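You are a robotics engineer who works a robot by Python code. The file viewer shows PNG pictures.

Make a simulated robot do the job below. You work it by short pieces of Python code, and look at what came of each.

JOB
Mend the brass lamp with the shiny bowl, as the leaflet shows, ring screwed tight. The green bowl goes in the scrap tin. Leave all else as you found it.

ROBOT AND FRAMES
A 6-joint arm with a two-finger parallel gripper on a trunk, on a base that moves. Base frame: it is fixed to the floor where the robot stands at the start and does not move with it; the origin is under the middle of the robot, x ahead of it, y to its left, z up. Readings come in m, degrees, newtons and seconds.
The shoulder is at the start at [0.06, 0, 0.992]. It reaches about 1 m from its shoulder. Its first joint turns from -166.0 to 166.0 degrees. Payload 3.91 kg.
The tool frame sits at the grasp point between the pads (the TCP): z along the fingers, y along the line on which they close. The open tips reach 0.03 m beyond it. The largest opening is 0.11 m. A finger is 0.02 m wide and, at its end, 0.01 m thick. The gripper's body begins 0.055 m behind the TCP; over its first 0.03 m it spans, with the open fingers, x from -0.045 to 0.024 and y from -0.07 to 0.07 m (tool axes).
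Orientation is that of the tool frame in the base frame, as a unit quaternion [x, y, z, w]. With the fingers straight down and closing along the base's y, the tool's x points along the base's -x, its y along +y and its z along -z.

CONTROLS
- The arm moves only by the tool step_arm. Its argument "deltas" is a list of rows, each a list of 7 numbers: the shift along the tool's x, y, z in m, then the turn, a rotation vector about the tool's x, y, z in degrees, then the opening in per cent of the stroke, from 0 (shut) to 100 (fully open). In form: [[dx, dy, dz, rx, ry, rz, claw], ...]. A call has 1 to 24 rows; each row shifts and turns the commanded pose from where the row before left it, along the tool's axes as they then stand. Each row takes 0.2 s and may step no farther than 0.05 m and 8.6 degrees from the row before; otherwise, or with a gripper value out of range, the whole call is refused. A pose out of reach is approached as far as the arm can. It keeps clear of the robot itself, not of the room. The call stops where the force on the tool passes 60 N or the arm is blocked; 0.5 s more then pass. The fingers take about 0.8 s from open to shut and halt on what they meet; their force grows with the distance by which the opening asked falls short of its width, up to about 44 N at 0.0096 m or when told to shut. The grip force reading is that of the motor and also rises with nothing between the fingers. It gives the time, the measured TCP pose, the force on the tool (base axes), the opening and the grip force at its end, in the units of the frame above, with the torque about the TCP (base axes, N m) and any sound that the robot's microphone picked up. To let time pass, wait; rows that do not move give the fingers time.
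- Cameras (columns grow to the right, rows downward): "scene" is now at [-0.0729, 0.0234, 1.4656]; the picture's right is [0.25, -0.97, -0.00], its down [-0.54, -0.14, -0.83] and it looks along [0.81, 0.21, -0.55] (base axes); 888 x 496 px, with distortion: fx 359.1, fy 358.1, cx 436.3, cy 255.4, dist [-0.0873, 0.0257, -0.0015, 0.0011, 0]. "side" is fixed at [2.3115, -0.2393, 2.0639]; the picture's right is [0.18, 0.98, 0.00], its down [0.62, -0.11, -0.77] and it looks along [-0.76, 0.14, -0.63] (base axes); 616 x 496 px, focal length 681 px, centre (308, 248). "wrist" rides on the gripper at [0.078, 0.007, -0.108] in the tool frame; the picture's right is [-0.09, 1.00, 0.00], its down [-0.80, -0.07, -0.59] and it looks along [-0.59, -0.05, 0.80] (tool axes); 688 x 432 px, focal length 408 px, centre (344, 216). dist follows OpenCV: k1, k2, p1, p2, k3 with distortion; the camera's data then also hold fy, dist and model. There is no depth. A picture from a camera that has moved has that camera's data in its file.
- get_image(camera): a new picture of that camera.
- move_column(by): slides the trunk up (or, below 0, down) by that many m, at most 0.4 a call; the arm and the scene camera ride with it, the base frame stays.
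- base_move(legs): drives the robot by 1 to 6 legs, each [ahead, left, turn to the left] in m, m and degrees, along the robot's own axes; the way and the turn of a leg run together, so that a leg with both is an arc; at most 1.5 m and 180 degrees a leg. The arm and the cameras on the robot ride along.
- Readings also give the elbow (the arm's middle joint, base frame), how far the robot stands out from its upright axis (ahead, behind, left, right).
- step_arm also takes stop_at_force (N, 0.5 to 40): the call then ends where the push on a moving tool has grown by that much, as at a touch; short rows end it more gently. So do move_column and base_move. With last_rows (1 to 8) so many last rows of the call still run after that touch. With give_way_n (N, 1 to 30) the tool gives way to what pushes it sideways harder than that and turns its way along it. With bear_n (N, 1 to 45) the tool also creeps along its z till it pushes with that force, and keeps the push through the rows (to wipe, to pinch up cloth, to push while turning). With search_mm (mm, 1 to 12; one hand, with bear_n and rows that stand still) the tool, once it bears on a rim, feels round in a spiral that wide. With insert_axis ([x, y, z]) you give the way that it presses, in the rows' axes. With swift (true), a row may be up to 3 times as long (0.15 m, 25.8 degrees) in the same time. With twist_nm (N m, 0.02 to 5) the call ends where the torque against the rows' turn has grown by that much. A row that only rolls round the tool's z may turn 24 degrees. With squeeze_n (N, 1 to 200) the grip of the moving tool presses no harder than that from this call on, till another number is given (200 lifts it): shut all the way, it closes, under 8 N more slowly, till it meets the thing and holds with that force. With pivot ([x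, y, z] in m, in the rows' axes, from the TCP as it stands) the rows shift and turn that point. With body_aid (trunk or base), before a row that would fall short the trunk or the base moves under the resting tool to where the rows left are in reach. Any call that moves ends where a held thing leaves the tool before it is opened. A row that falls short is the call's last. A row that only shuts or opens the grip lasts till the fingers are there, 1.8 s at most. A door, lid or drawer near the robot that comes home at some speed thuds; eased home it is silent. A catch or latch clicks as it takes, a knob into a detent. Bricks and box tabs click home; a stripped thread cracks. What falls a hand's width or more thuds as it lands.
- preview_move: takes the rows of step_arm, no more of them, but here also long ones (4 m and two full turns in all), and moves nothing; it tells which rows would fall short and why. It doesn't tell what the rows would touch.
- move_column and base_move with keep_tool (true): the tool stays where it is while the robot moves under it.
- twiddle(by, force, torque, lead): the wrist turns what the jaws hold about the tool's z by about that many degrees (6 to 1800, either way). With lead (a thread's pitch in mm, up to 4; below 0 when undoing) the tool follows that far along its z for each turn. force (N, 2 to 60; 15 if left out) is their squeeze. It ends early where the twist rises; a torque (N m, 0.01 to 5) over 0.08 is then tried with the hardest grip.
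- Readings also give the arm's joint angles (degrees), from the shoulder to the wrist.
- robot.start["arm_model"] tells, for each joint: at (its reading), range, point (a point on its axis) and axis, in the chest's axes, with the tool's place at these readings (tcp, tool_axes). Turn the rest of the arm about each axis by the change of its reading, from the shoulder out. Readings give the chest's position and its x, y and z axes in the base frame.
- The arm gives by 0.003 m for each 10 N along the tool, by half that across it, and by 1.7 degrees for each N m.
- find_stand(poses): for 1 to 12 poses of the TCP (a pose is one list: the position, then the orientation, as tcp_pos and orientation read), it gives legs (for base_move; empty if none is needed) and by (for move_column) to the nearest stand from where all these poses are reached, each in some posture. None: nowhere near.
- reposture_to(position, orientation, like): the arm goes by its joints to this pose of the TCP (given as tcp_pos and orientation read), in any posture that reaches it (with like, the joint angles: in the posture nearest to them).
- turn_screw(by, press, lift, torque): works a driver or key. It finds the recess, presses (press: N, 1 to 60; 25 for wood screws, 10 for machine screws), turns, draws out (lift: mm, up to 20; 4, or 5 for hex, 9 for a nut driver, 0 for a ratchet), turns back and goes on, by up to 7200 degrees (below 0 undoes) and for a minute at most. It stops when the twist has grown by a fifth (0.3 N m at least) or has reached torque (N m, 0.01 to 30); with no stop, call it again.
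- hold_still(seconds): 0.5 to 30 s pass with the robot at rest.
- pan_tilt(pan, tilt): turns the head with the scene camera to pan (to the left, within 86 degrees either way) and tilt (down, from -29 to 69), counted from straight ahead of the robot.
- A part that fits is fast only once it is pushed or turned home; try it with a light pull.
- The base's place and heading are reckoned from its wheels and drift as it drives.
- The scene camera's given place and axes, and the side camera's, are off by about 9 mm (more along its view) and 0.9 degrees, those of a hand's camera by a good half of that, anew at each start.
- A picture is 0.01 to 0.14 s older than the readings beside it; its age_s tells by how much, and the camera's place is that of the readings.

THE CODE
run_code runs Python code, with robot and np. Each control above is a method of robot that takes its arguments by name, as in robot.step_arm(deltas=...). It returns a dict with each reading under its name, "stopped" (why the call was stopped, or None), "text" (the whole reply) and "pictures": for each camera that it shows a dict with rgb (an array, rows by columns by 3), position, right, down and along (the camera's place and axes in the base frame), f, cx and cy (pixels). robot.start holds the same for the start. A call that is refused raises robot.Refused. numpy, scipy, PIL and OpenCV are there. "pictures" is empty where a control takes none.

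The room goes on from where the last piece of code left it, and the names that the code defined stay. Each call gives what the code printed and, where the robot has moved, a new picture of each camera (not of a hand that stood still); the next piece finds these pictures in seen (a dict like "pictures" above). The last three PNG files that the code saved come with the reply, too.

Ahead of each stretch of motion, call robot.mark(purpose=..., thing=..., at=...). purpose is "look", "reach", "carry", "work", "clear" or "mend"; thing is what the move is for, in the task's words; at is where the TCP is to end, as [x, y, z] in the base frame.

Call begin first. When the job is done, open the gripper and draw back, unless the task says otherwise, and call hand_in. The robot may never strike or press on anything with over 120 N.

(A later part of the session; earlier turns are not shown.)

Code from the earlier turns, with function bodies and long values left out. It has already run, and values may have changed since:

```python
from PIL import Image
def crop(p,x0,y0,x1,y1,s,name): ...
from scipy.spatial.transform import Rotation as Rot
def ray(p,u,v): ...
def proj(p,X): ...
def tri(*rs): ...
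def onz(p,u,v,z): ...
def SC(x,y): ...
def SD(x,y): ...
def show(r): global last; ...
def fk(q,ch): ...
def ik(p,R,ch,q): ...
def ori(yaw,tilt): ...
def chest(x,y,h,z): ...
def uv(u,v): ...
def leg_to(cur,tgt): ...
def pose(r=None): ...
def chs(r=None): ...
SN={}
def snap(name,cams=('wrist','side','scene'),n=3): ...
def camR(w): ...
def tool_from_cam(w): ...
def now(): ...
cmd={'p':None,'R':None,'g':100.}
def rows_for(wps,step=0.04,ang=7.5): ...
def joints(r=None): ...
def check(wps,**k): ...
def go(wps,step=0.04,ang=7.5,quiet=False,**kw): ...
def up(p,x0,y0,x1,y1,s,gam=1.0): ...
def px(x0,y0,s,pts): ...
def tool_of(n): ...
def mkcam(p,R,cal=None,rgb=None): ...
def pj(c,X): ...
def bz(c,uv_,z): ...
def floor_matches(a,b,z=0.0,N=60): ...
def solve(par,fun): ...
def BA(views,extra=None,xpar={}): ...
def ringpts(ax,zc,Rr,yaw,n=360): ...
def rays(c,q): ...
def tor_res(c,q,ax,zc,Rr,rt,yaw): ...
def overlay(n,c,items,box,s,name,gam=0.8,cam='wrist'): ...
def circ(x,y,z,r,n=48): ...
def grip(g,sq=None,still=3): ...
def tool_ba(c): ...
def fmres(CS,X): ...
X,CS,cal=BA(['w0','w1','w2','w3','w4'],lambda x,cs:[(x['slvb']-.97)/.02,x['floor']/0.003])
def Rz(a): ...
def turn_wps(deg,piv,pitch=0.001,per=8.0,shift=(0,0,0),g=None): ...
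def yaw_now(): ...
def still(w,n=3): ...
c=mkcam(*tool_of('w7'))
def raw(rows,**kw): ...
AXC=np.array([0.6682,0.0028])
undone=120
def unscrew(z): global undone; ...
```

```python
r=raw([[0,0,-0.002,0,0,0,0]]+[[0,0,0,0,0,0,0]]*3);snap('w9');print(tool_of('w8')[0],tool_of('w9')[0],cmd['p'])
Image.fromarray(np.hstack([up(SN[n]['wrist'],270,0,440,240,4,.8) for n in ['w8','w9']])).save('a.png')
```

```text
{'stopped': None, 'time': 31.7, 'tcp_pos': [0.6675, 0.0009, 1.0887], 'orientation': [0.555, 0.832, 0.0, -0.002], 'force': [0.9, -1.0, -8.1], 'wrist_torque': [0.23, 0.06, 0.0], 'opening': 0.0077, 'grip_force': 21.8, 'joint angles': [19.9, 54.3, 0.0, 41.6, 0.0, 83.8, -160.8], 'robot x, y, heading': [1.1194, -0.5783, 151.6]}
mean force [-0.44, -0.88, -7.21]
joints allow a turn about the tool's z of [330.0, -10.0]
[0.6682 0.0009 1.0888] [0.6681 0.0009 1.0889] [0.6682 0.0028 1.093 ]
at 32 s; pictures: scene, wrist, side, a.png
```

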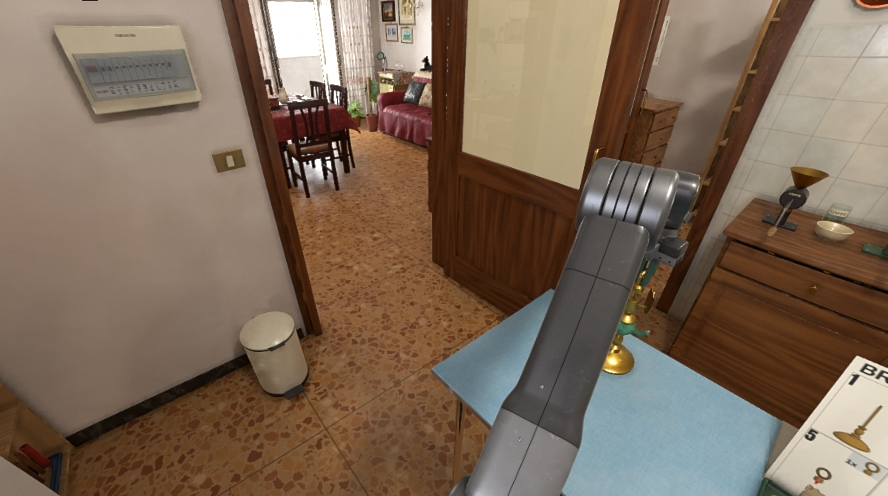

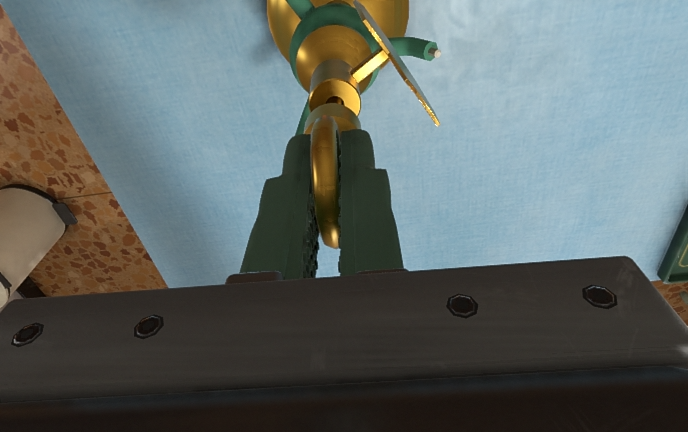

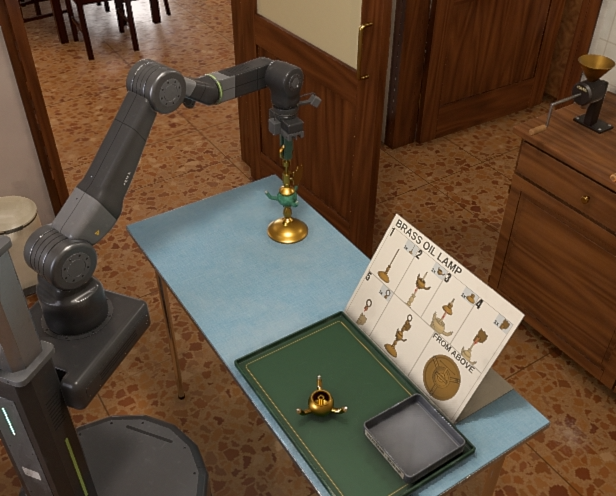

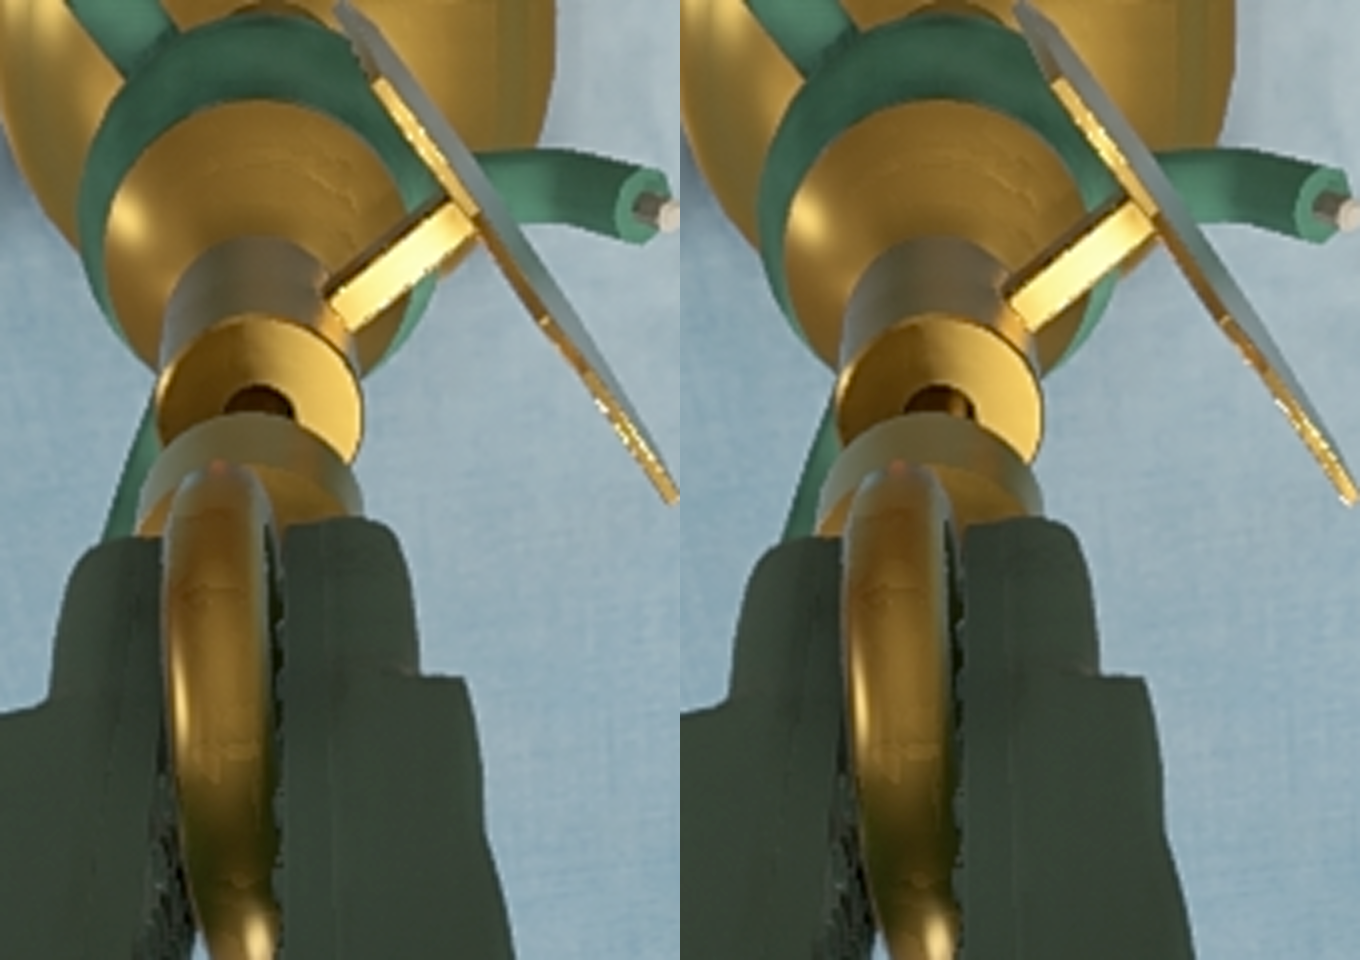

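```python
AXC=np.array([0.6680,0.0027])
def unscrew(z):
    global undone
    d=cmd['R'].T@(np.r_[AXC,z]-cmd['p'])
    raw([[0,0,0,0,0,0,49],[*d,0,0,7.5,49]]+[[0,0,0,0,0,23,49]]*7+[[0,0,0,0,0,11.5,35],[0,0,0,0,0,0,0],[0,0,0,0,0,0,0]],squeeze_n=20)
    if last['stopped'] or not 0.006<last['opening']<0.0095: return None
    r=raw([[0,0,0,0,0,-22.5,0]]*8+[[0,0,-0.003,0,0,0,0]]+[[0,0,0,0,0,0,0]]*3);undone+=180
    return r
zg=1.090
for i in range(3):
    r=unscrew(zg);snap('u%d'%undone,cams=('wrist','side'));print('---',undone,tool_of('u%d'%undone)[0]);zg+=0.0005
    if r is None or r['stopped'] or r['mean force'][2]>-2: break
```

```text
{'stopped': None, 'time': 38.5, 'tcp_pos': [0.6677, 0.0004, 1.0906], 'orientation': [0.833, -0.554, 0.001, 0.001], 'force': [-1.5, -1.1, 0.1], 'wrist_torque': [0.03, 0.03, -0.04], 'opening': 0.0076, 'grip_force': 22.3, 'joint angles': [19.9, 54.4, 0.0, 41.4, 0.1, 84.1, 19.1], 'robot x, y, heading': [1.1194, -0.5783, 151.6]}
mean force [-0.64, -0.63, 1.16]
joints allow a turn about the tool's z of [150.0, -190.0]
{'stopped': None, 'time': 40.9, 'tcp_pos': [0.668, 0.0012, 1.0888], 'orientation': [0.553, 0.833, 0.0, -0.001], 'force': [-0.1, 2.4, -5.7], 'wrist_torque': [0.11, 0.04, 0.02], 'opening': 0.0076, 'grip_force': 22.3, 'joint angles': [19.9, 54.4, 0.0, 41.5, -0.1, 84.0, -161.0], 'robot x, y, heading': [1.1194, -0.5783, 151.6]}
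mean force [-0.35, 0.66, -4.34]
joints allow a turn about the tool's z of [330.0, -10.0]
--- 480 [0.6681 0.0013 1.0893]
{'stopped': None, 'time': 47.5, 'tcp_pos': [0.6671, 0.0007, 1.0891], 'orientation': [0.832, -0.554, 0.001, 0.001], 'force': [-1.1, -0.7, 0.4], 'wrist_torque': [0.06, 0.03, 0.01], 'opening': 0.0076, 'grip_force': 21.9, 'joint angles': [19.9, 54.5, 0.0, 41.3, 0.0, 84.2, 19.1], 'robot x, y, heading': [1.1194, -0.5783, 151.6]}
mean force [-0.71, -0.88, 1.23]
joints allow a turn about the tool's z of [150.0, -190.0]
{'stopped': None, 'time': 50.0, 'tcp_pos': [0.6671, 0.0023, 1.091], 'orientation': [0.553, 0.833, 0.0, -0.001], 'force': [-1.3, 3.3, -5.0], 'wrist_torque': [0.06, 0.0, 0.05], 'opening': 0.0077, 'grip_force': 22.1, 'joint angles': [19.8, 54.3, 0.0, 41.5, -0.1, 83.9, -160.9], 'robot x, y, heading': [1.1194, -0.5783, 151.6]}
mean force [-0.06, 2.13, -4.13]
joints allow a turn about the tool's z of [330.0, -10.0]
--- 660 [0.6678 0.0017 1.0906]
{'stopped': None, 'time': 56.2, 'tcp_pos': [0.6674, 0.0018, 1.091], 'orientation': [0.833, -0.554, 0.001, 0.002], 'force': [-0.8, -1.2, -0.4], 'wrist_torque': [0.01, 0.0, -0.01], 'opening': 0.0076, 'grip_force': 21.7, 'joint angles': [19.9, 54.5, 0.0, 41.1, 0.1, 84.4, 19.0], 'robot x, y, heading': [1.1194, -0.5783, 151.6]}
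mean force [-0.24, -0.77, 0.18]
joints allow a turn about the tool's z of [150.0, -190.0]
{'stopped': None, 'time': 58.7, 'tcp_pos': [0.6672, 0.0022, 1.0915], 'orientation': [0.554, 0.832, 0.001, -0.001], 'force': [0.8, 1.6, -5.1], 'wrist_torque': [0.29, 0.01, 0.01], 'opening': 0.0077, 'grip_force': 21.5, 'joint angles': [19.9, 54.3, 0.0, 41.5, 0.0, 84.0, -160.9], 'robot x, y, heading': [1.1194, -0.5783, 151.6]}
mean force [0.61, 1.54, -4.62]
joints allow a turn about the tool's z of [330.0, -10.0]
--- 840 [0.6681 0.0015 1.0913]
at 59 s; pictures: scene, wrist, side
```

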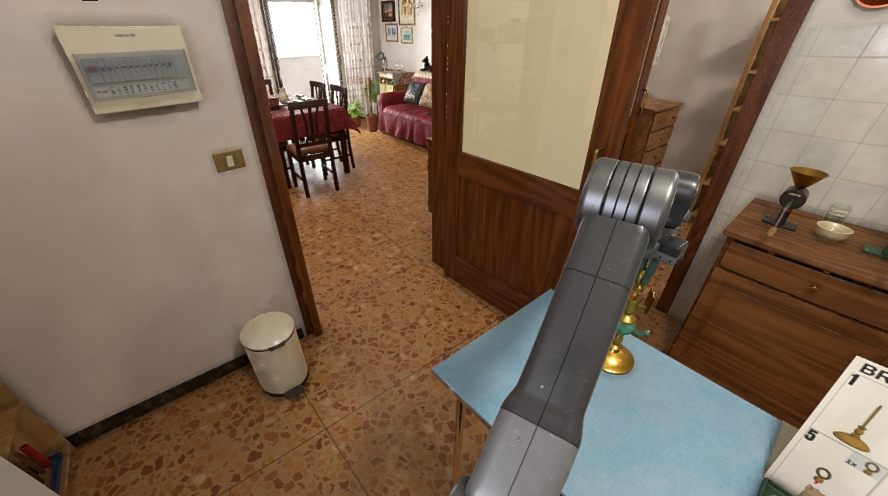

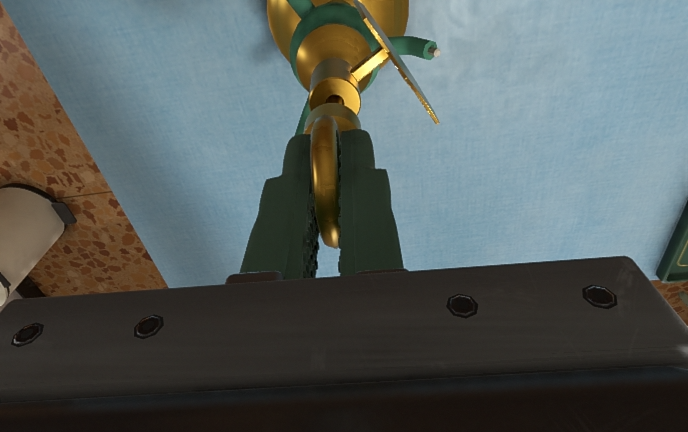

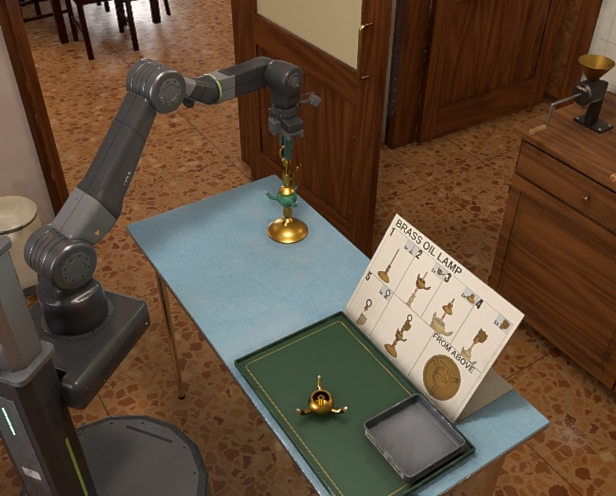

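```python
Image.fromarray(np.hstack([up(SN[n]['wrist'],310,50,360,150,6,.7) for n in ['w7','w9','u480','u660','u840']])).save('a.png')
for n in ['w7','w9','u480','u660','u840']:
    g=SN[n]['wrist']['rgb'][70:125,338:344].astype(float).mean((1,2));dg=np.diff(g)
    def pk(a,b,s): 
        i=a+np.argmax(s*dg[a:b]);y=s*dg[i-1:i+2];return 70.5+i+0.5*(y[0]-y[2])/(y[0]-2*y[1]+y[2])
    g2=SN[n]['wrist']['rgb'][70:125,346:349].astype(float).mean((1,2));a=pk(3,18,1);dg=np.diff(g2);b=pk(28,45,-1);print(n,a,b,b-a)
```

```text
w7 82.51497395833333 108.7072599531616 26.192285994828268
w9 80.43759873617694 106.93867924528301 26.501080509106075
u480 80.43135662063364 107.43630573248407 27.004949111850436
u660 79.53405797101449 107.11003861003861 27.575980639024124
u840 78.78413068844807 106.54351145038169 27.759380761933613
at 59 s; pictures: a.png
```

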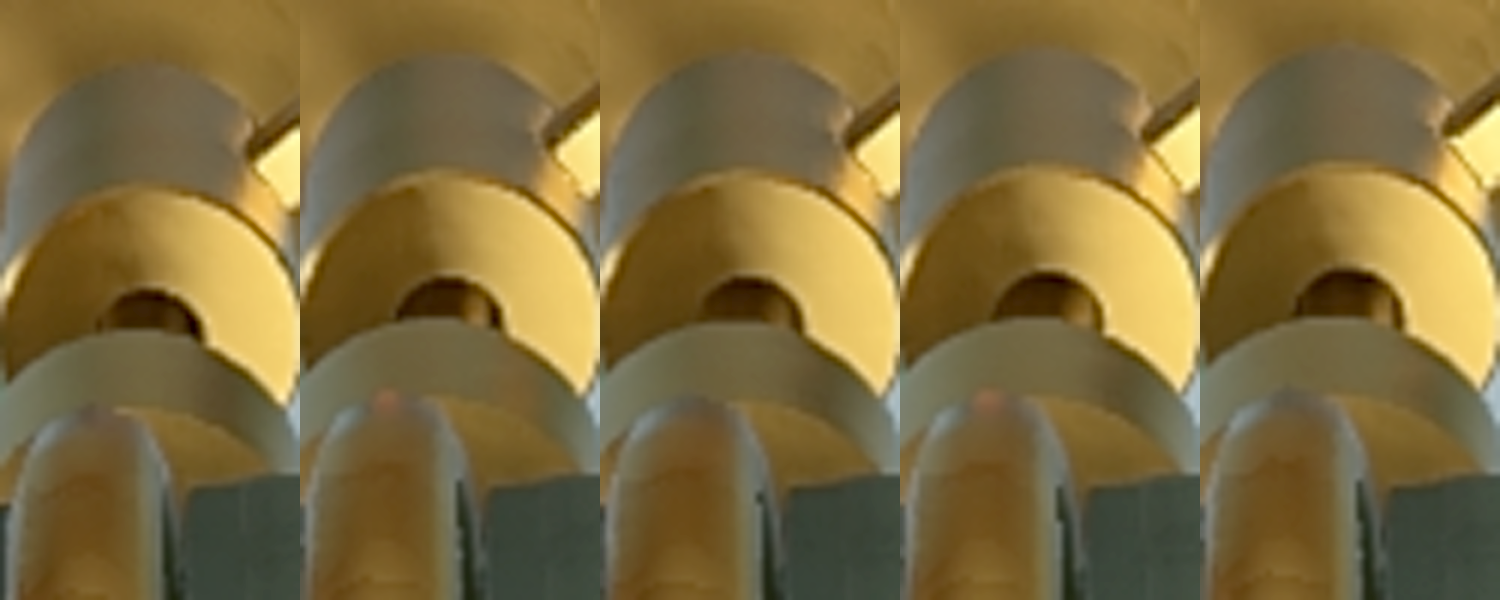

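```python
for i in range(4):
    r=unscrew(zg);snap('u%d'%undone,cams=('wrist','side'));print('---',undone,tool_of('u%d'%undone)[0]);zg+=0.0005
    if r is None or r['stopped'] or r['mean force'][2]>-2: break
```

```text
{'stopped': None, 'time': 65.1, 'tcp_pos': [0.6672, 0.0021, 1.0915], 'orientation': [0.832, -0.555, 0.0, 0.0], 'force': [-0.4, 3.0, 0.0], 'wrist_torque': [0.06, 0.02, 0.0], 'opening': 0.0076, 'grip_force': 21.6, 'joint angles': [19.9, 54.4, 0.0, 41.3, 0.0, 84.2, 19.2], 'robot x, y, heading': [1.1194, -0.5783, 151.6]}
mean force [-0.26, 3.03, 0.99]
joints allow a turn about the tool's z of [150.0, -190.0]
{'stopped': None, 'time': 67.8, 'tcp_pos': [0.6674, 0.0016, 1.0916], 'orientation': [0.552, 0.834, 0.0, 0.001], 'force': [1.5, -1.6, -5.3], 'wrist_torque': [0.06, 0.05, 0.0], 'opening': 0.0077, 'grip_force': 22.0, 'joint angles': [19.8, 54.5, 0.0, 41.0, -0.1, 84.5, -161.0], 'robot x, y, heading': [1.1194, -0.5783, 151.6]}
mean force [1.5, -1.32, -4.31]
joints allow a turn about the tool's z of [330.0, -10.0]
--- 1020 [0.6678 0.0008 1.0919]
{'stopped': None, 'time': 74.0, 'tcp_pos': [0.6679, 0.0008, 1.0921], 'orientation': [0.833, -0.554, 0.001, 0.0], 'force': [0.5, -1.1, -0.6], 'wrist_torque': [0.06, 0.06, -0.01], 'opening': 0.0077, 'grip_force': 16.9, 'joint angles': [19.9, 54.4, 0.0, 41.2, 0.0, 84.3, 19.1], 'robot x, y, heading': [1.1194, -0.5783, 151.6]}
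mean force [1.48, -1.21, 0.69]
joints allow a turn about the tool's z of [150.0, -190.0]
{'stopped': None, 'time': 76.5, 'tcp_pos': [0.6683, 0.0023, 1.0917], 'orientation': [0.551, 0.834, 0.001, 0.0], 'force': [-0.2, 3.0, -3.9], 'wrist_torque': [0.03, -0.01, 0.0], 'opening': 0.0077, 'grip_force': 17.1, 'joint angles': [19.8, 54.3, 0.0, 41.2, -0.1, 84.4, -161.1], 'robot x, y, heading': [1.1194, -0.5783, 151.6]}
mean force [0.32, 2.69, -4.11]
joints allow a turn about the tool's z of [330.0, -10.0]
--- 1200 [0.6683 0.002  1.0918]
{'stopped': None, 'time': 82.7, 'tcp_pos': [0.668, -0.0003, 1.0906], 'orientation': [0.832, -0.554, 0.0, 0.001], 'force': [-0.2, -0.4, 3.0], 'wrist_torque': [0.04, -0.02, -0.02], 'opening': 0.0076, 'grip_force': 22.7, 'joint angles': [19.9, 54.4, 0.0, 41.1, 0.1, 84.5, 19.1], 'robot x, y, heading': [1.1194, -0.5783, 151.6]}
mean force [-0.4, -0.01, 2.86]
joints allow a turn about the tool's z of [150.0, -190.0]
{'stopped': None, 'time': 85.2, 'tcp_pos': [0.6679, 0.001, 1.0922], 'orientation': [0.553, 0.833, 0.0, 0.0], 'force': [0.7, 2.0, -4.7], 'wrist_torque': [0.09, 0.03, 0.06], 'opening': 0.0076, 'grip_force': 22.9, 'joint angles': [19.8, 54.3, 0.0, 41.2, -0.1, 84.4, -160.9], 'robot x, y, heading': [1.1194, -0.5783, 151.6]}
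mean force [0.26, 1.79, -4.29]
joints allow a turn about the tool's z of [330.0, -10.0]
--- 1380 [0.6678 0.0012 1.0926]
{'stopped': None, 'time': 91.5, 'tcp_pos': [0.6681, 0.0005, 1.0914], 'orientation': [0.833, -0.553, 0.001, 0.001], 'force': [-0.4, -0.2, 1.0], 'wrist_torque': [-0.06, -0.01, 0.02], 'opening': 0.0077, 'grip_force': 21.6, 'joint angles': [19.9, 54.4, 0.0, 41.0, 0.1, 84.7, 19.0], 'robot x, y, heading': [1.1194, -0.5783, 151.6]}
mean force [-0.31, -0.3, 0.02]
joints allow a turn about the tool's z of [150.0, -190.0]
{'stopped': None, 'time': 93.9, 'tcp_pos': [0.6675, 0.0016, 1.0944], 'orientation': [0.553, 0.833, -0.001, 0.0], 'force': [-0.8, 1.1, -0.7], 'wrist_torque': [0.08, 0.01, 0.0], 'opening': 0.0077, 'grip_force': 21.6, 'joint angles': [20.0, 54.3, 0.0, 40.8, 0.2, 84.8, -161.1], 'robot x, y, heading': [1.1194, -0.5783, 151.6]}
mean force [-0.74, 1.11, -0.92]
joints allow a turn about the tool's z of [330.0, -10.0]
--- 1560 [0.6685 0.0013 1.094 ]
at 94 s; pictures: scene, wrist, side
```

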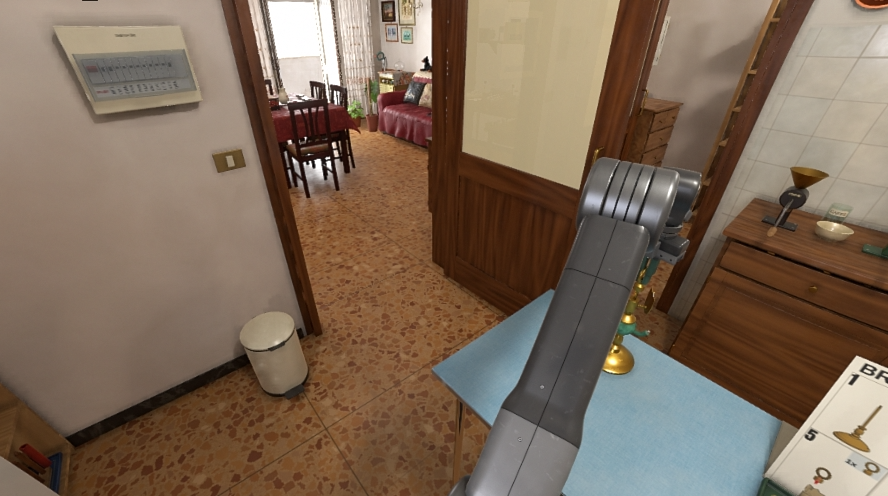

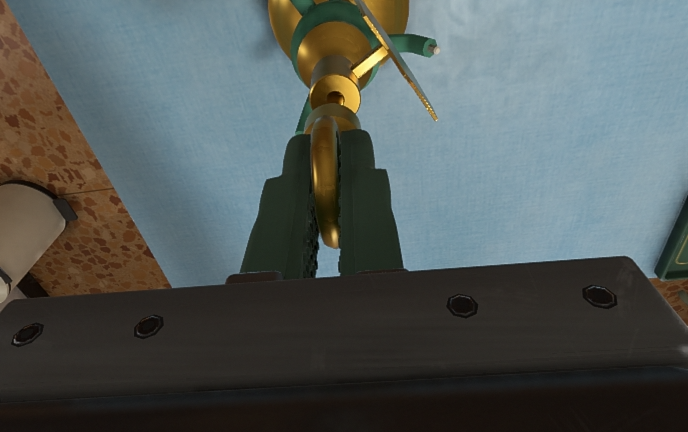

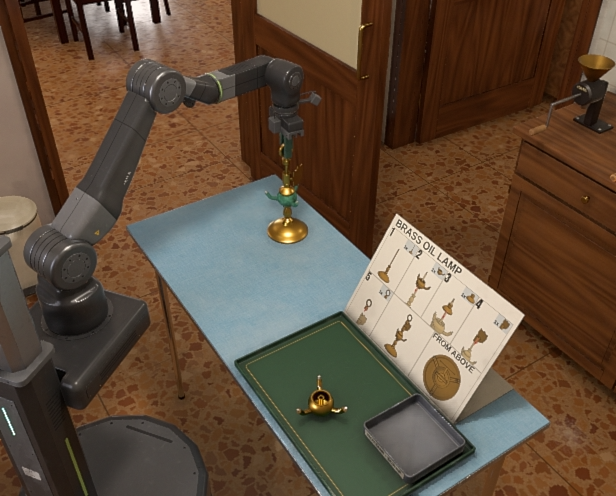

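```python
RING_OFF=dict(p=cmd['p'].copy(),R=cmd['R'].copy())
robot.mark(purpose='carry',thing='ring',at=[0.87,0.0,0.853])
r=go([(cmd['p']+[0,0,0.022],None,None)],step=0.005,stop_at_force=7);snap('r1')
crop(SN['r1']['wrist'],280,20,440,180,6,'a.png')
```

```text
{'stopped': None, 'time': 95.3, 'tcp_pos': [0.6684, 0.0013, 1.1166], 'orientation': [0.553, 0.833, -0.002, 0.001], 'force': [0.5, -0.3, -0.6], 'wrist_torque': [-0.02, 0.03, 0.04], 'opening': 0.0077, 'grip_force': 20.9, 'joint angles': [20.0, 53.6, 0.0, 38.6, 0.3, 87.9, -161.1], 'robot x, y, heading': [1.1194, -0.5783, 151.6]}
joints allow a turn about the tool's z of [330.0, -10.0]
  cam-tcp [ 0.6691 -0.0004  1.1168] err mm [ 1.13 -3.08 -1.22] deg [-0.41  0.13  0.  ]
at 95 s; pictures: scene, wrist, side, a.png
```

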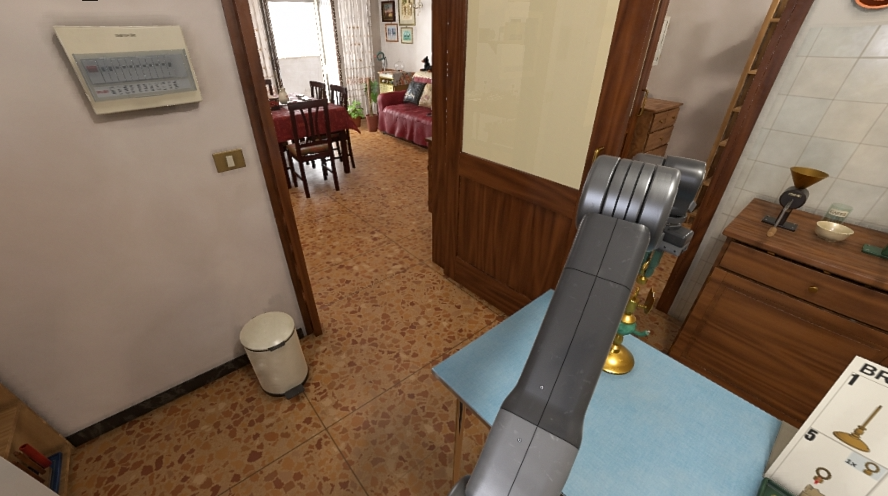

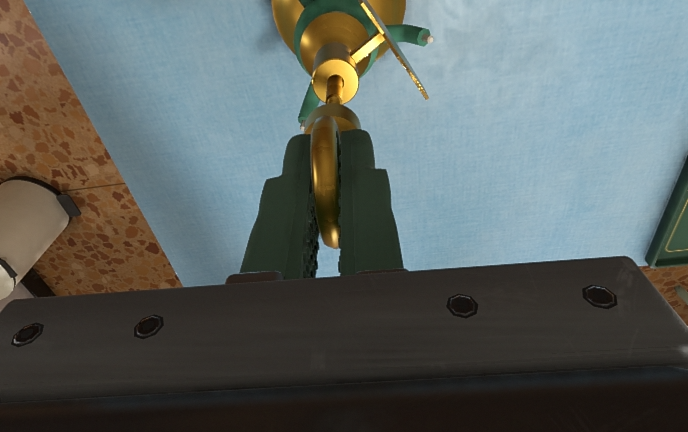

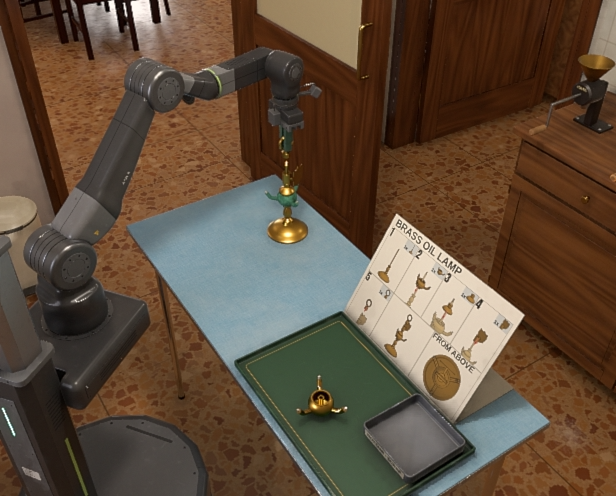

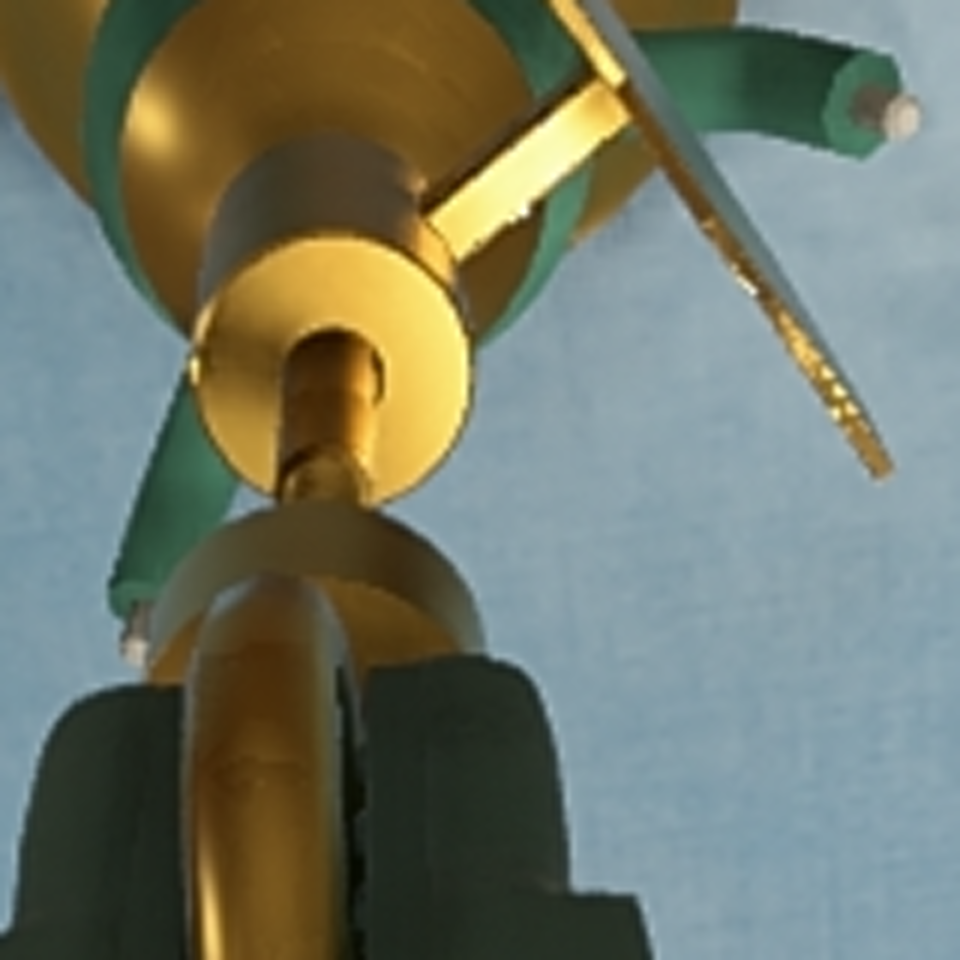

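```python
c=CS['w0'];print('leaflet corner',bz(c,[137,38],0.801)[0],'stand',bz(c,[108,160],0.801)[0],'table edge',bz(c,[[350,272],[606,203],[670,5]],0.801)[0])
c=mkcam(*tool_of('r1'));print('tray corner',bz(c,[645,263],0.812)[0])
Image.fromarray(np.hstack([up(SN['r1']['side'],258,128,315,220,10),up(SN['r1']['scene'],615,248,672,340,10)])).save('a.png')
```

```text
leaflet corner [[1.0386 0.1087 0.801 ]] stand [[0.9541 0.2745 0.801 ]] table edge [[ 0.5768  0.1129  0.801 ]
 [ 0.4808 -0.2935  0.801 ]
 [ 0.7272 -0.4176  0.801 ]]
tray corner [[ 1.17   -0.1819  0.812 ]]
at 95 s; pictures: a.png
```

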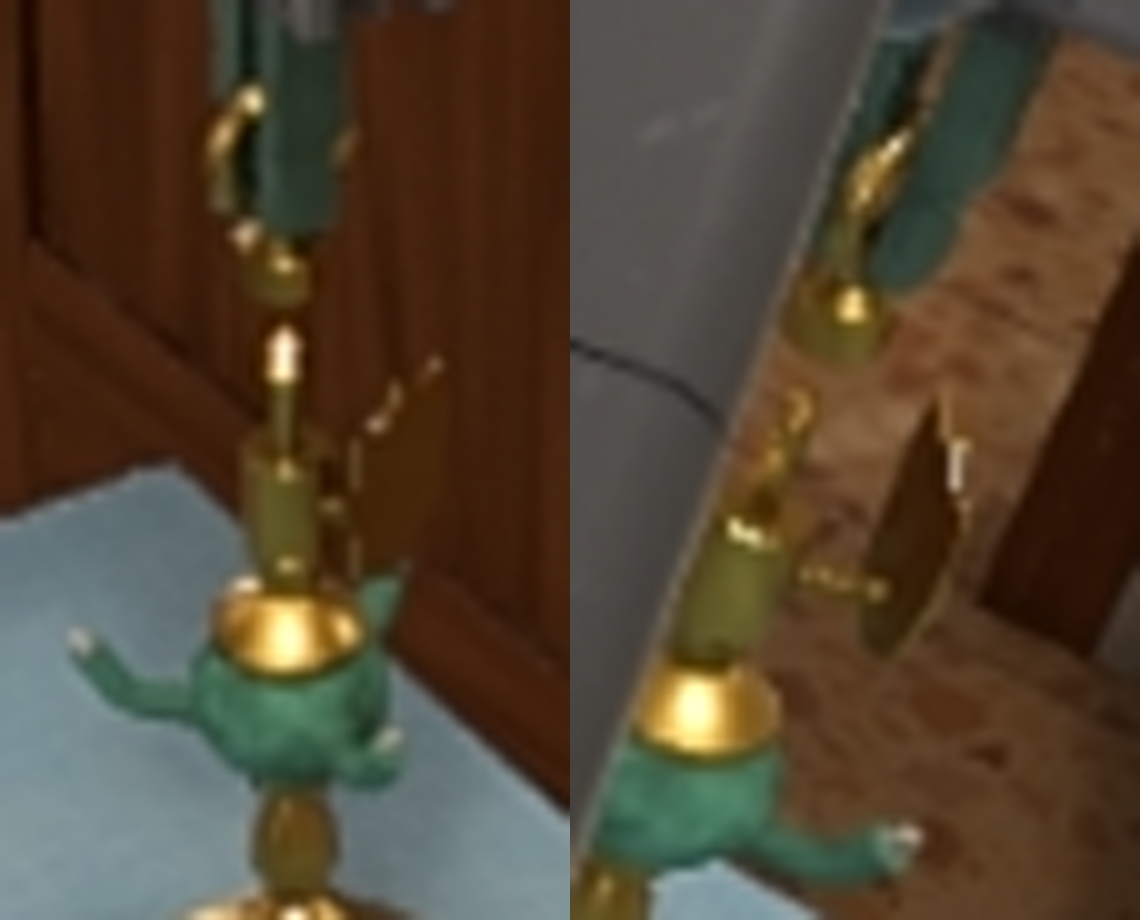

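```python
from math import comb
def bez(ctrl,R1=None,g1=None,step=0.035,ang=7.0,rspan=(0,1),ease=True):
    C=np.array([cmd['p']]+[np.array(c,float) for c in ctrl]);n=len(C)-1;t=np.linspace(0,1,400)
    B=sum(np.outer(comb(n,i)*t**i*(1-t)**(n-i),C[i]) for i in range(n+1));s=np.r_[0,np.cumsum(np.linalg.norm(np.diff(B,axis=0),axis=1))]
    R0=cmd['R'];R1=R0 if R1 is None else R1;g0=cmd['g'];g1=g0 if g1 is None else g1;rv=Rot.from_matrix(R0.T@R1).as_rotvec()
    N=int(np.ceil(1.3*max(s[-1]/step,np.degrees(np.linalg.norm(rv))/ang/(rspan[1]-rspan[0]))));w=[]
    for i in range(1,N+1):
        x=i/N;x=0.4*x+0.6*(3*x*x-2*x**3) if ease else x
        p=np.array([np.interp(x*s[-1],s,B[:,k]) for k in range(3)]);y=np.clip((x-rspan[0])/(rspan[1]-rspan[0]),0,1)
        w.append((p,R0@Rot.from_rotvec(rv*y).as_matrix(),g0+(g1-g0)*x))
    return w
w=bez([[0.85,-0.02,1.13],[0.87,0,1.05],[0.87,0,0.862]],ori(70,90),step=0.04);check(w)
go(w,step=0.045);snap('r2')
r=go([([0.87,0,0.849],None,None)],step=0.0015,stop_at_force=2.5);snap('r3');print(r['text'])
```

```text
13 rows; min [  21.   43.   41.    0.   47. -160.    0.] max [  35.   60.   73.    0.   87. -134.    0.] maxstep [3. 3. 5. 0. 5. 3. 0.]
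{'stopped': None, 'time': 98.4, 'tcp_pos': [0.8694, -0.002, 0.861], 'orientation': [0.819, 0.574, 0.001, 0.003], 'force': [-0.4, 0.5, -0.9], 'wrist_torque': [0.02, -0.04, -0.02], 'opening': 0.0077, 'grip_force': 21.2, 'joint angles': [35.0, 60.0, 0.0, 73.4, -0.2, 46.7, -133.2], 'robot x, y, heading': [1.1194, -0.5783, 151.6]}
joints allow a turn about the tool's z of [300.0, -40.0]
  cam-tcp [ 0.8708 -0.0031  0.8602] err mm [ 0.81 -3.1  -1.79] deg [-0.21 -0.09 -0.  ]
{'stopped': "stopped in row 7: the force on the tool changed by as much as was asked; the commanded pose now lies on the row's line, as far along as the tool got", 'time': 100.3, 'tcp_pos': [0.8699, -0.002, 0.8533], 'orientation': [0.818, 0.575, 0.0, 0.002], 'force': [-0.2, -0.1, 0.3], 'wrist_torque': [-0.01, 0.03, 0.01], 'opening': 0.0077, 'grip_force': 21.3, 'joint angles': [35.0, 60.8, 0.0, 73.3, -0.2, 46.1, -133.3], 'robot x, y, heading': [1.1194, -0.5783, 151.6]}
joints allow a turn about the tool's z of [300.0, -40.0]
stopped in row 7 the force on the tool changed by as much as was asked; the commanded pose now lies on the row's line, as far along as the tool got
  cam-tcp [ 0.8707 -0.0021  0.8526] err mm [ 0.66 -2.09  3.56] deg [-0.16 -0.06  0.17]
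time: 100.3
tcp_pos: [0.8699, -0.002, 0.8533]
orientation: [0.818, 0.575, 0.0, 0.002]
force: [-0.2, -0.1, 0.3]
wrist_torque: [-0.01, 0.03, 0.01]
opening: 0.0077
grip_force: 21.3
joint angles: [35.0, 60.8, 0.0, 73.3, -0.2, 46.1, -133.3]
elbow: [0.9129, -0.235, 1.3473]
joints allow a turn about the tool's z of: [300.0, -40.0]
trunk travel left (down, up): [-0.507, 0.033]
robot x, y, heading: [1.1194, -0.5783, 151.6]
stands out: [0.592, 0.28, 0.28, 0.486]
chest position: [1.1221, -0.5731, 1.0918]
chest axes: [[-0.8807, 0.4737, -0.0013], [-0.4737, -0.8807, 0.0013], [-0.0005, 0.0018, 1.0]]
head pan, tilt: [14.3, 33.5]
stopped in row 7: the force on the tool changed by as much as was asked; the commanded pose now lies on the row's line, as far along as the tool got
at 100 s; pictures: scene, wrist, side
```

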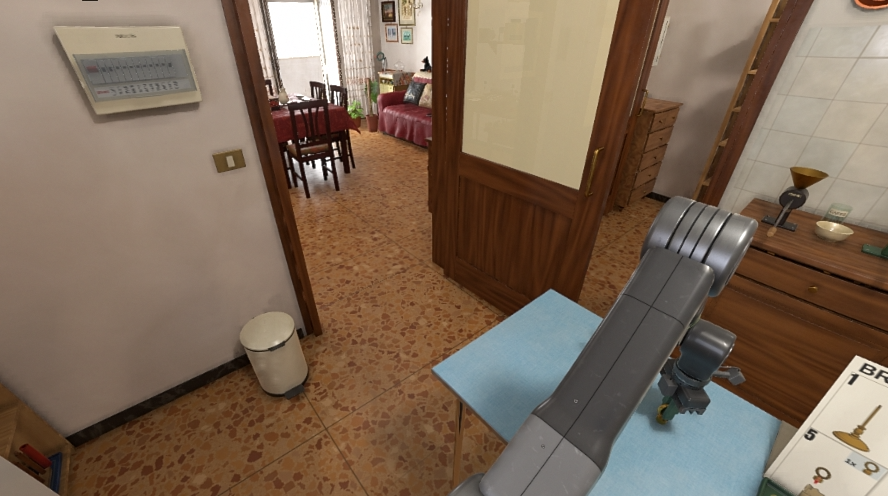

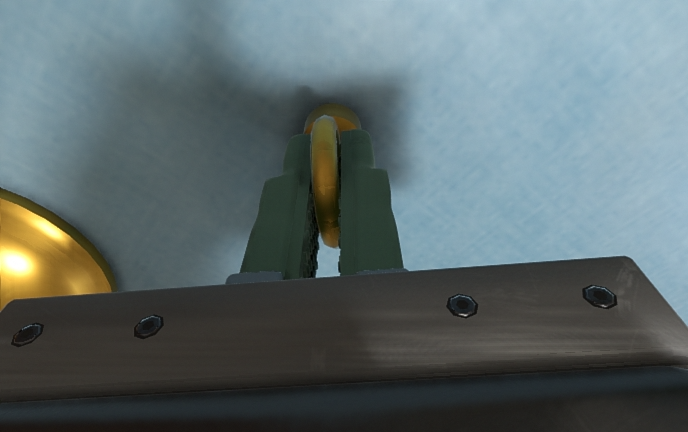

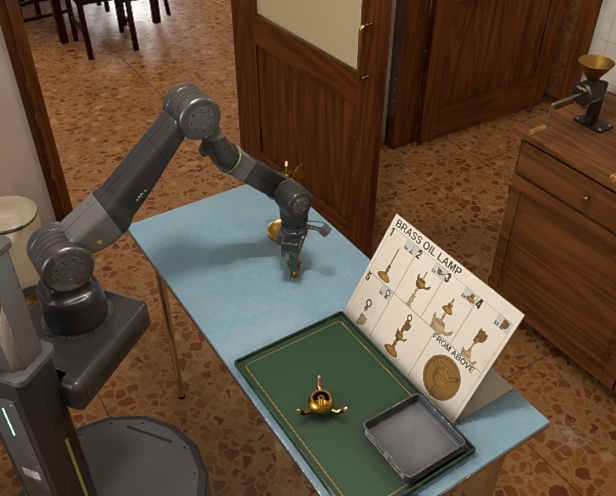

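```python
cmd.update(p=np.array([0.870,-0.0019,0.853]),R=Rot.from_euler('x',-0.15,degrees=True).as_matrix()@ori(70,90))
RING_PARK=cmd['p'].copy()
def go(wps,step=0.045,ang=8.0,**kw):
    rows,(p,R,g),tr=rows_for(wps,step,ang);tr=[(cmd['p'],cmd['R'])]+tr
    for i in range(0,len(rows),24):
        r=robot.step_arm(deltas=rows[i:i+24],**kw)
        if r['stopped']: break
    show(r);pn,Rn=now();pn=(pn+pose()[0])/2
    if r['stopped']:
        best=None
        for (a,Ra),(b,Rb) in zip(tr[:-1],tr[1:]):
            L=np.dot(b-a,b-a);t=np.clip(np.dot(pn-a,b-a)/L,0,1) if L>0 else 1;e=np.linalg.norm(a+t*(b-a)-pn)
            if best is None or e<best[0]: best=(e,a+t*(b-a),Ra@Rot.from_rotvec(t*Rot.from_matrix(Ra.T@Rb).as_rotvec()).as_matrix())
        p,R=best[1:]
    cmd.update(p=p,R=R,g=g)
    print('  tcp',pn,'err mm',((pn-p)*1000).round(2),'deg',np.degrees(Rot.from_matrix(Rn@R.T).as_rotvec()).round(2))
    return r
def boxpts(x,y,z,n=5):
    return np.array(np.meshgrid(np.linspace(*x,n),np.linspace(*y,n),np.linspace(*z,n))).reshape(3,-1).T
def handpts(g):
    h=g/100*0.055
    return np.vstack([boxpts((-.01,.01),(h,h+.012),(-.055,.03),7),boxpts((-.01,.01),(-h-.012,-h),(-.055,.03),7),boxpts((-.045,.024),(-.07,.07),(-.085,-.055),9),boxpts((-.05,.05),(-.07,.07),(-.14,-.085),7),boxpts((.06,.10),(-.02,.035),(-.135,-.09)),boxpts((-.07,.07),(-.07,.07),(-.27,-.15),7)])
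LAX=X['ax'].copy()
OBS={'foot':(*LAX,.064,.83),'rod':(*LAX,.012,1.05),'bowl':(*LAX,.066,.955),'shield':(LAX[0]+.02,LAX[1]+.03,.032,1.045),'ring':(.87,-.002,.023,.866)}
def clear(wps,obs=None):
    obs=obs or OBS;res={k:9 for k in obs};res['table']=9;g=cmd['g']
    rows,_,tr=rows_for(wps,0.01,3)
    for row,(p,R) in zip(rows,tr):
        Q=handpts(row[6])@R.T+p;res['table']=min(res['table'],Q[:,2].min()-0.801)
        for k,(x,y,r_,zt) in obs.items():
            res[k]=min(res[k],np.hypot(np.maximum(np.hypot(Q[:,0]-x,Q[:,1]-y)-r_,0),np.maximum(Q[:,2]-zt,0)).min())
    print({k:round(float(v),3) for k,v in res.items()});return res
robot.mark(purpose='clear',thing='ring',at=[0.87,-0.002,0.905])
grip(25,still=1);snap('r4')
go([([0.87,-0.003,0.905],None,40)],step=0.03);snap('r5')
Rs=ori(56,30);G=np.array([0.669,0.0015,0.998])
w=bez([[0.87,-0.06,1.04],[0.70,-0.22,1.08],[0.61,-0.13,1.07],G-0.095*Rs[:,2]],Rs,45,step=0.04);check(w);clear(w)
Image.fromarray(np.hstack([up(SN[n]['wrist'],270,20,400,260,3,.8) for n in ['r3','r4','r5']])).save('a.png')
```

```text
{'stopped': None, 'time': 101.1, 'tcp_pos': [0.8699, -0.0019, 0.8532], 'orientation': [0.818, 0.575, 0.001, 0.003], 'force': [1.3, 0.4, -0.5], 'wrist_torque': [0.03, 0.01, 0.0], 'opening': 0.0278, 'grip_force': 0.0, 'joint angles': [35.0, 60.8, 0.0, 73.2, -0.2, 46.2, -133.3], 'robot x, y, heading': [1.1194, -0.5783, 151.6]}
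mean force [-0.06, -0.22, 0.12]
joints allow a turn about the tool's z of [300.0, -40.0]
{'stopped': None, 'time': 102.1, 'tcp_pos': [0.8697, -0.0037, 0.9051], 'orientation': [0.818, 0.575, 0.0, 0.004], 'force': [0.1, -0.4, 0.6], 'wrist_torque': [-0.02, 0.02, 0.0], 'opening': 0.0439, 'grip_force': 0.1, 'joint angles': [34.9, 55.5, 0.0, 73.5, -0.1, 51.3, -133.3], 'robot x, y, heading': [1.1194, -0.5783, 151.6]}
joints allow a turn about the tool's z of [300.0, -40.0]
  tcp [ 0.8703 -0.0035  0.9059] err mm [ 0.28 -0.52  0.91] deg [-0.17 -0.12  0.23]
14 rows; min [  -3.   38.   67.  -62.   44. -130.    0.] max [ 34.  59.  94.  -2.  77. -55.   0.] maxstep [ 6.  5.  6.  8.  6. 12.  0.]
{'foot': 0.115, 'rod': 0.044, 'bowl': 0.058, 'shield': 0.058, 'ring': 0.016, 'table': 0.081}
at 102 s; pictures: scene, wrist, side, a.png
```

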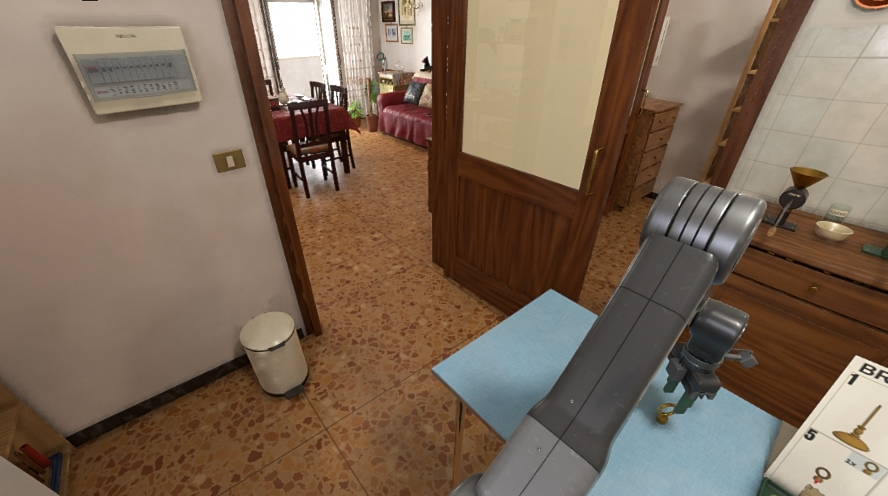

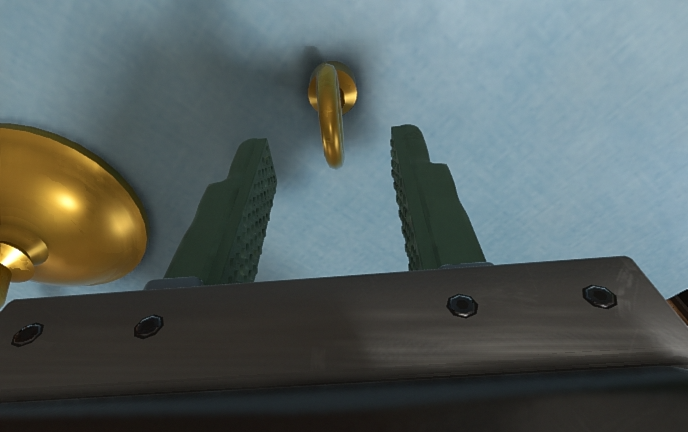

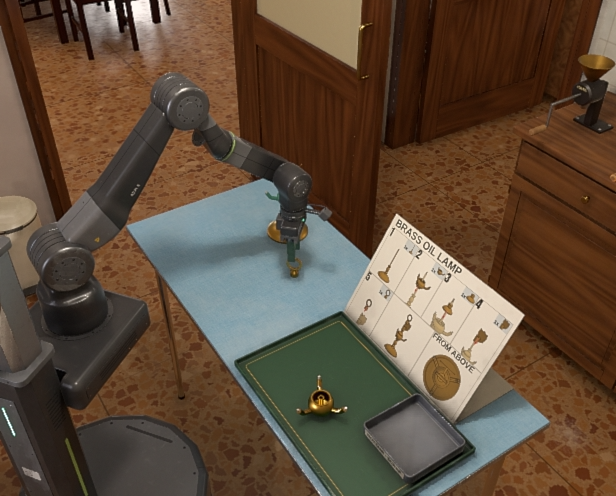

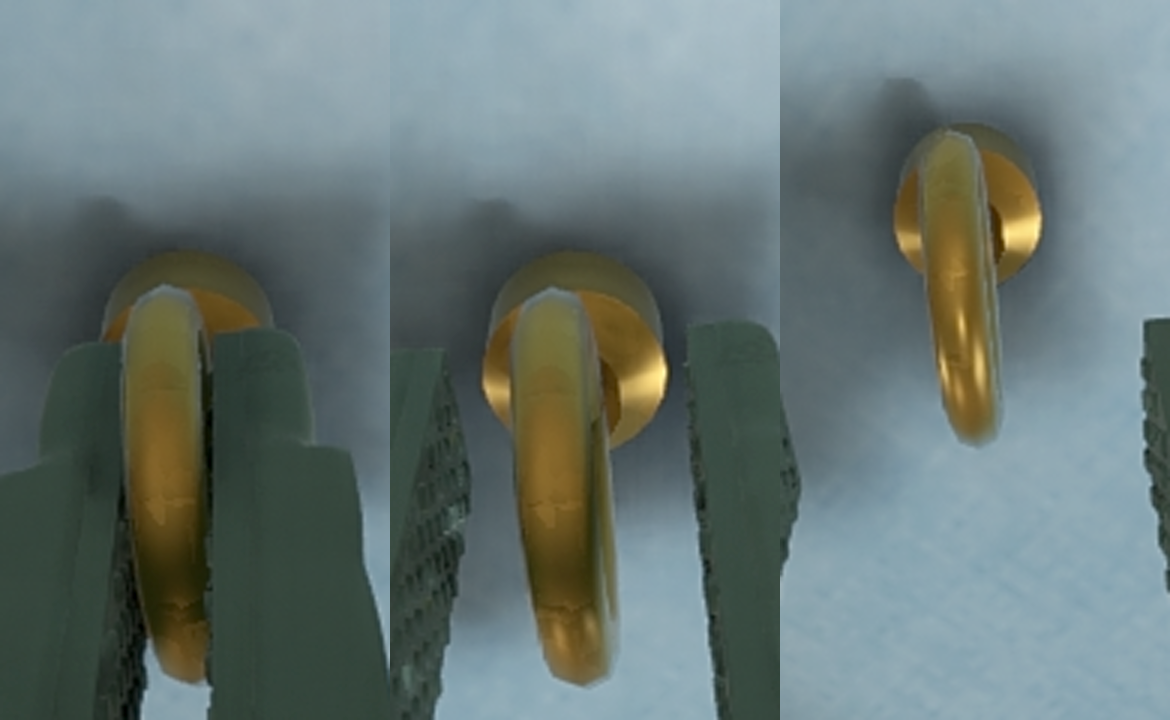

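```python
robot.mark(purpose='reach',thing='shield of the lamp',at=list(map(float,G-0.015*Rs[:,2])))
go(w);snap('s0')
c=mkcam(*tool_of('s0'))
overlay('s0',c,[circ(*X['slv']),circ(*X['lid']),circ(*X['slv'][:2],0.9762,.0122),circ(*X['wk2'],.002),circ(*X['wk1'],.002),circ(*X['wk3'],.002)],(230,0,450,260),5,'a.png')
```

```text
{'stopped': None, 'time': 105.9, 'tcp_pos': [0.6234, -0.066, 1.0448], 'orientation': [0.765, 0.407, 0.44, -0.236], 'force': [0.7, -0.5, -0.2], 'wrist_torque': [0.0, -0.02, 0.0], 'opening': 0.0497, 'grip_force': 0.1, 'joint angles': [0.4, 58.8, 0.0, 67.7, -62.5, 76.4, -55.2], 'robot x, y, heading': [1.1194, -0.5783, 151.6]}
joints allow a turn about the tool's z of [220.0, -110.0]
  tcp [ 0.624  -0.0667  1.045 ] err mm [ 1.02 -0.02 -0.46] deg [0.05 0.24 0.07]
at 106 s; pictures: scene, wrist, side, a.png
```

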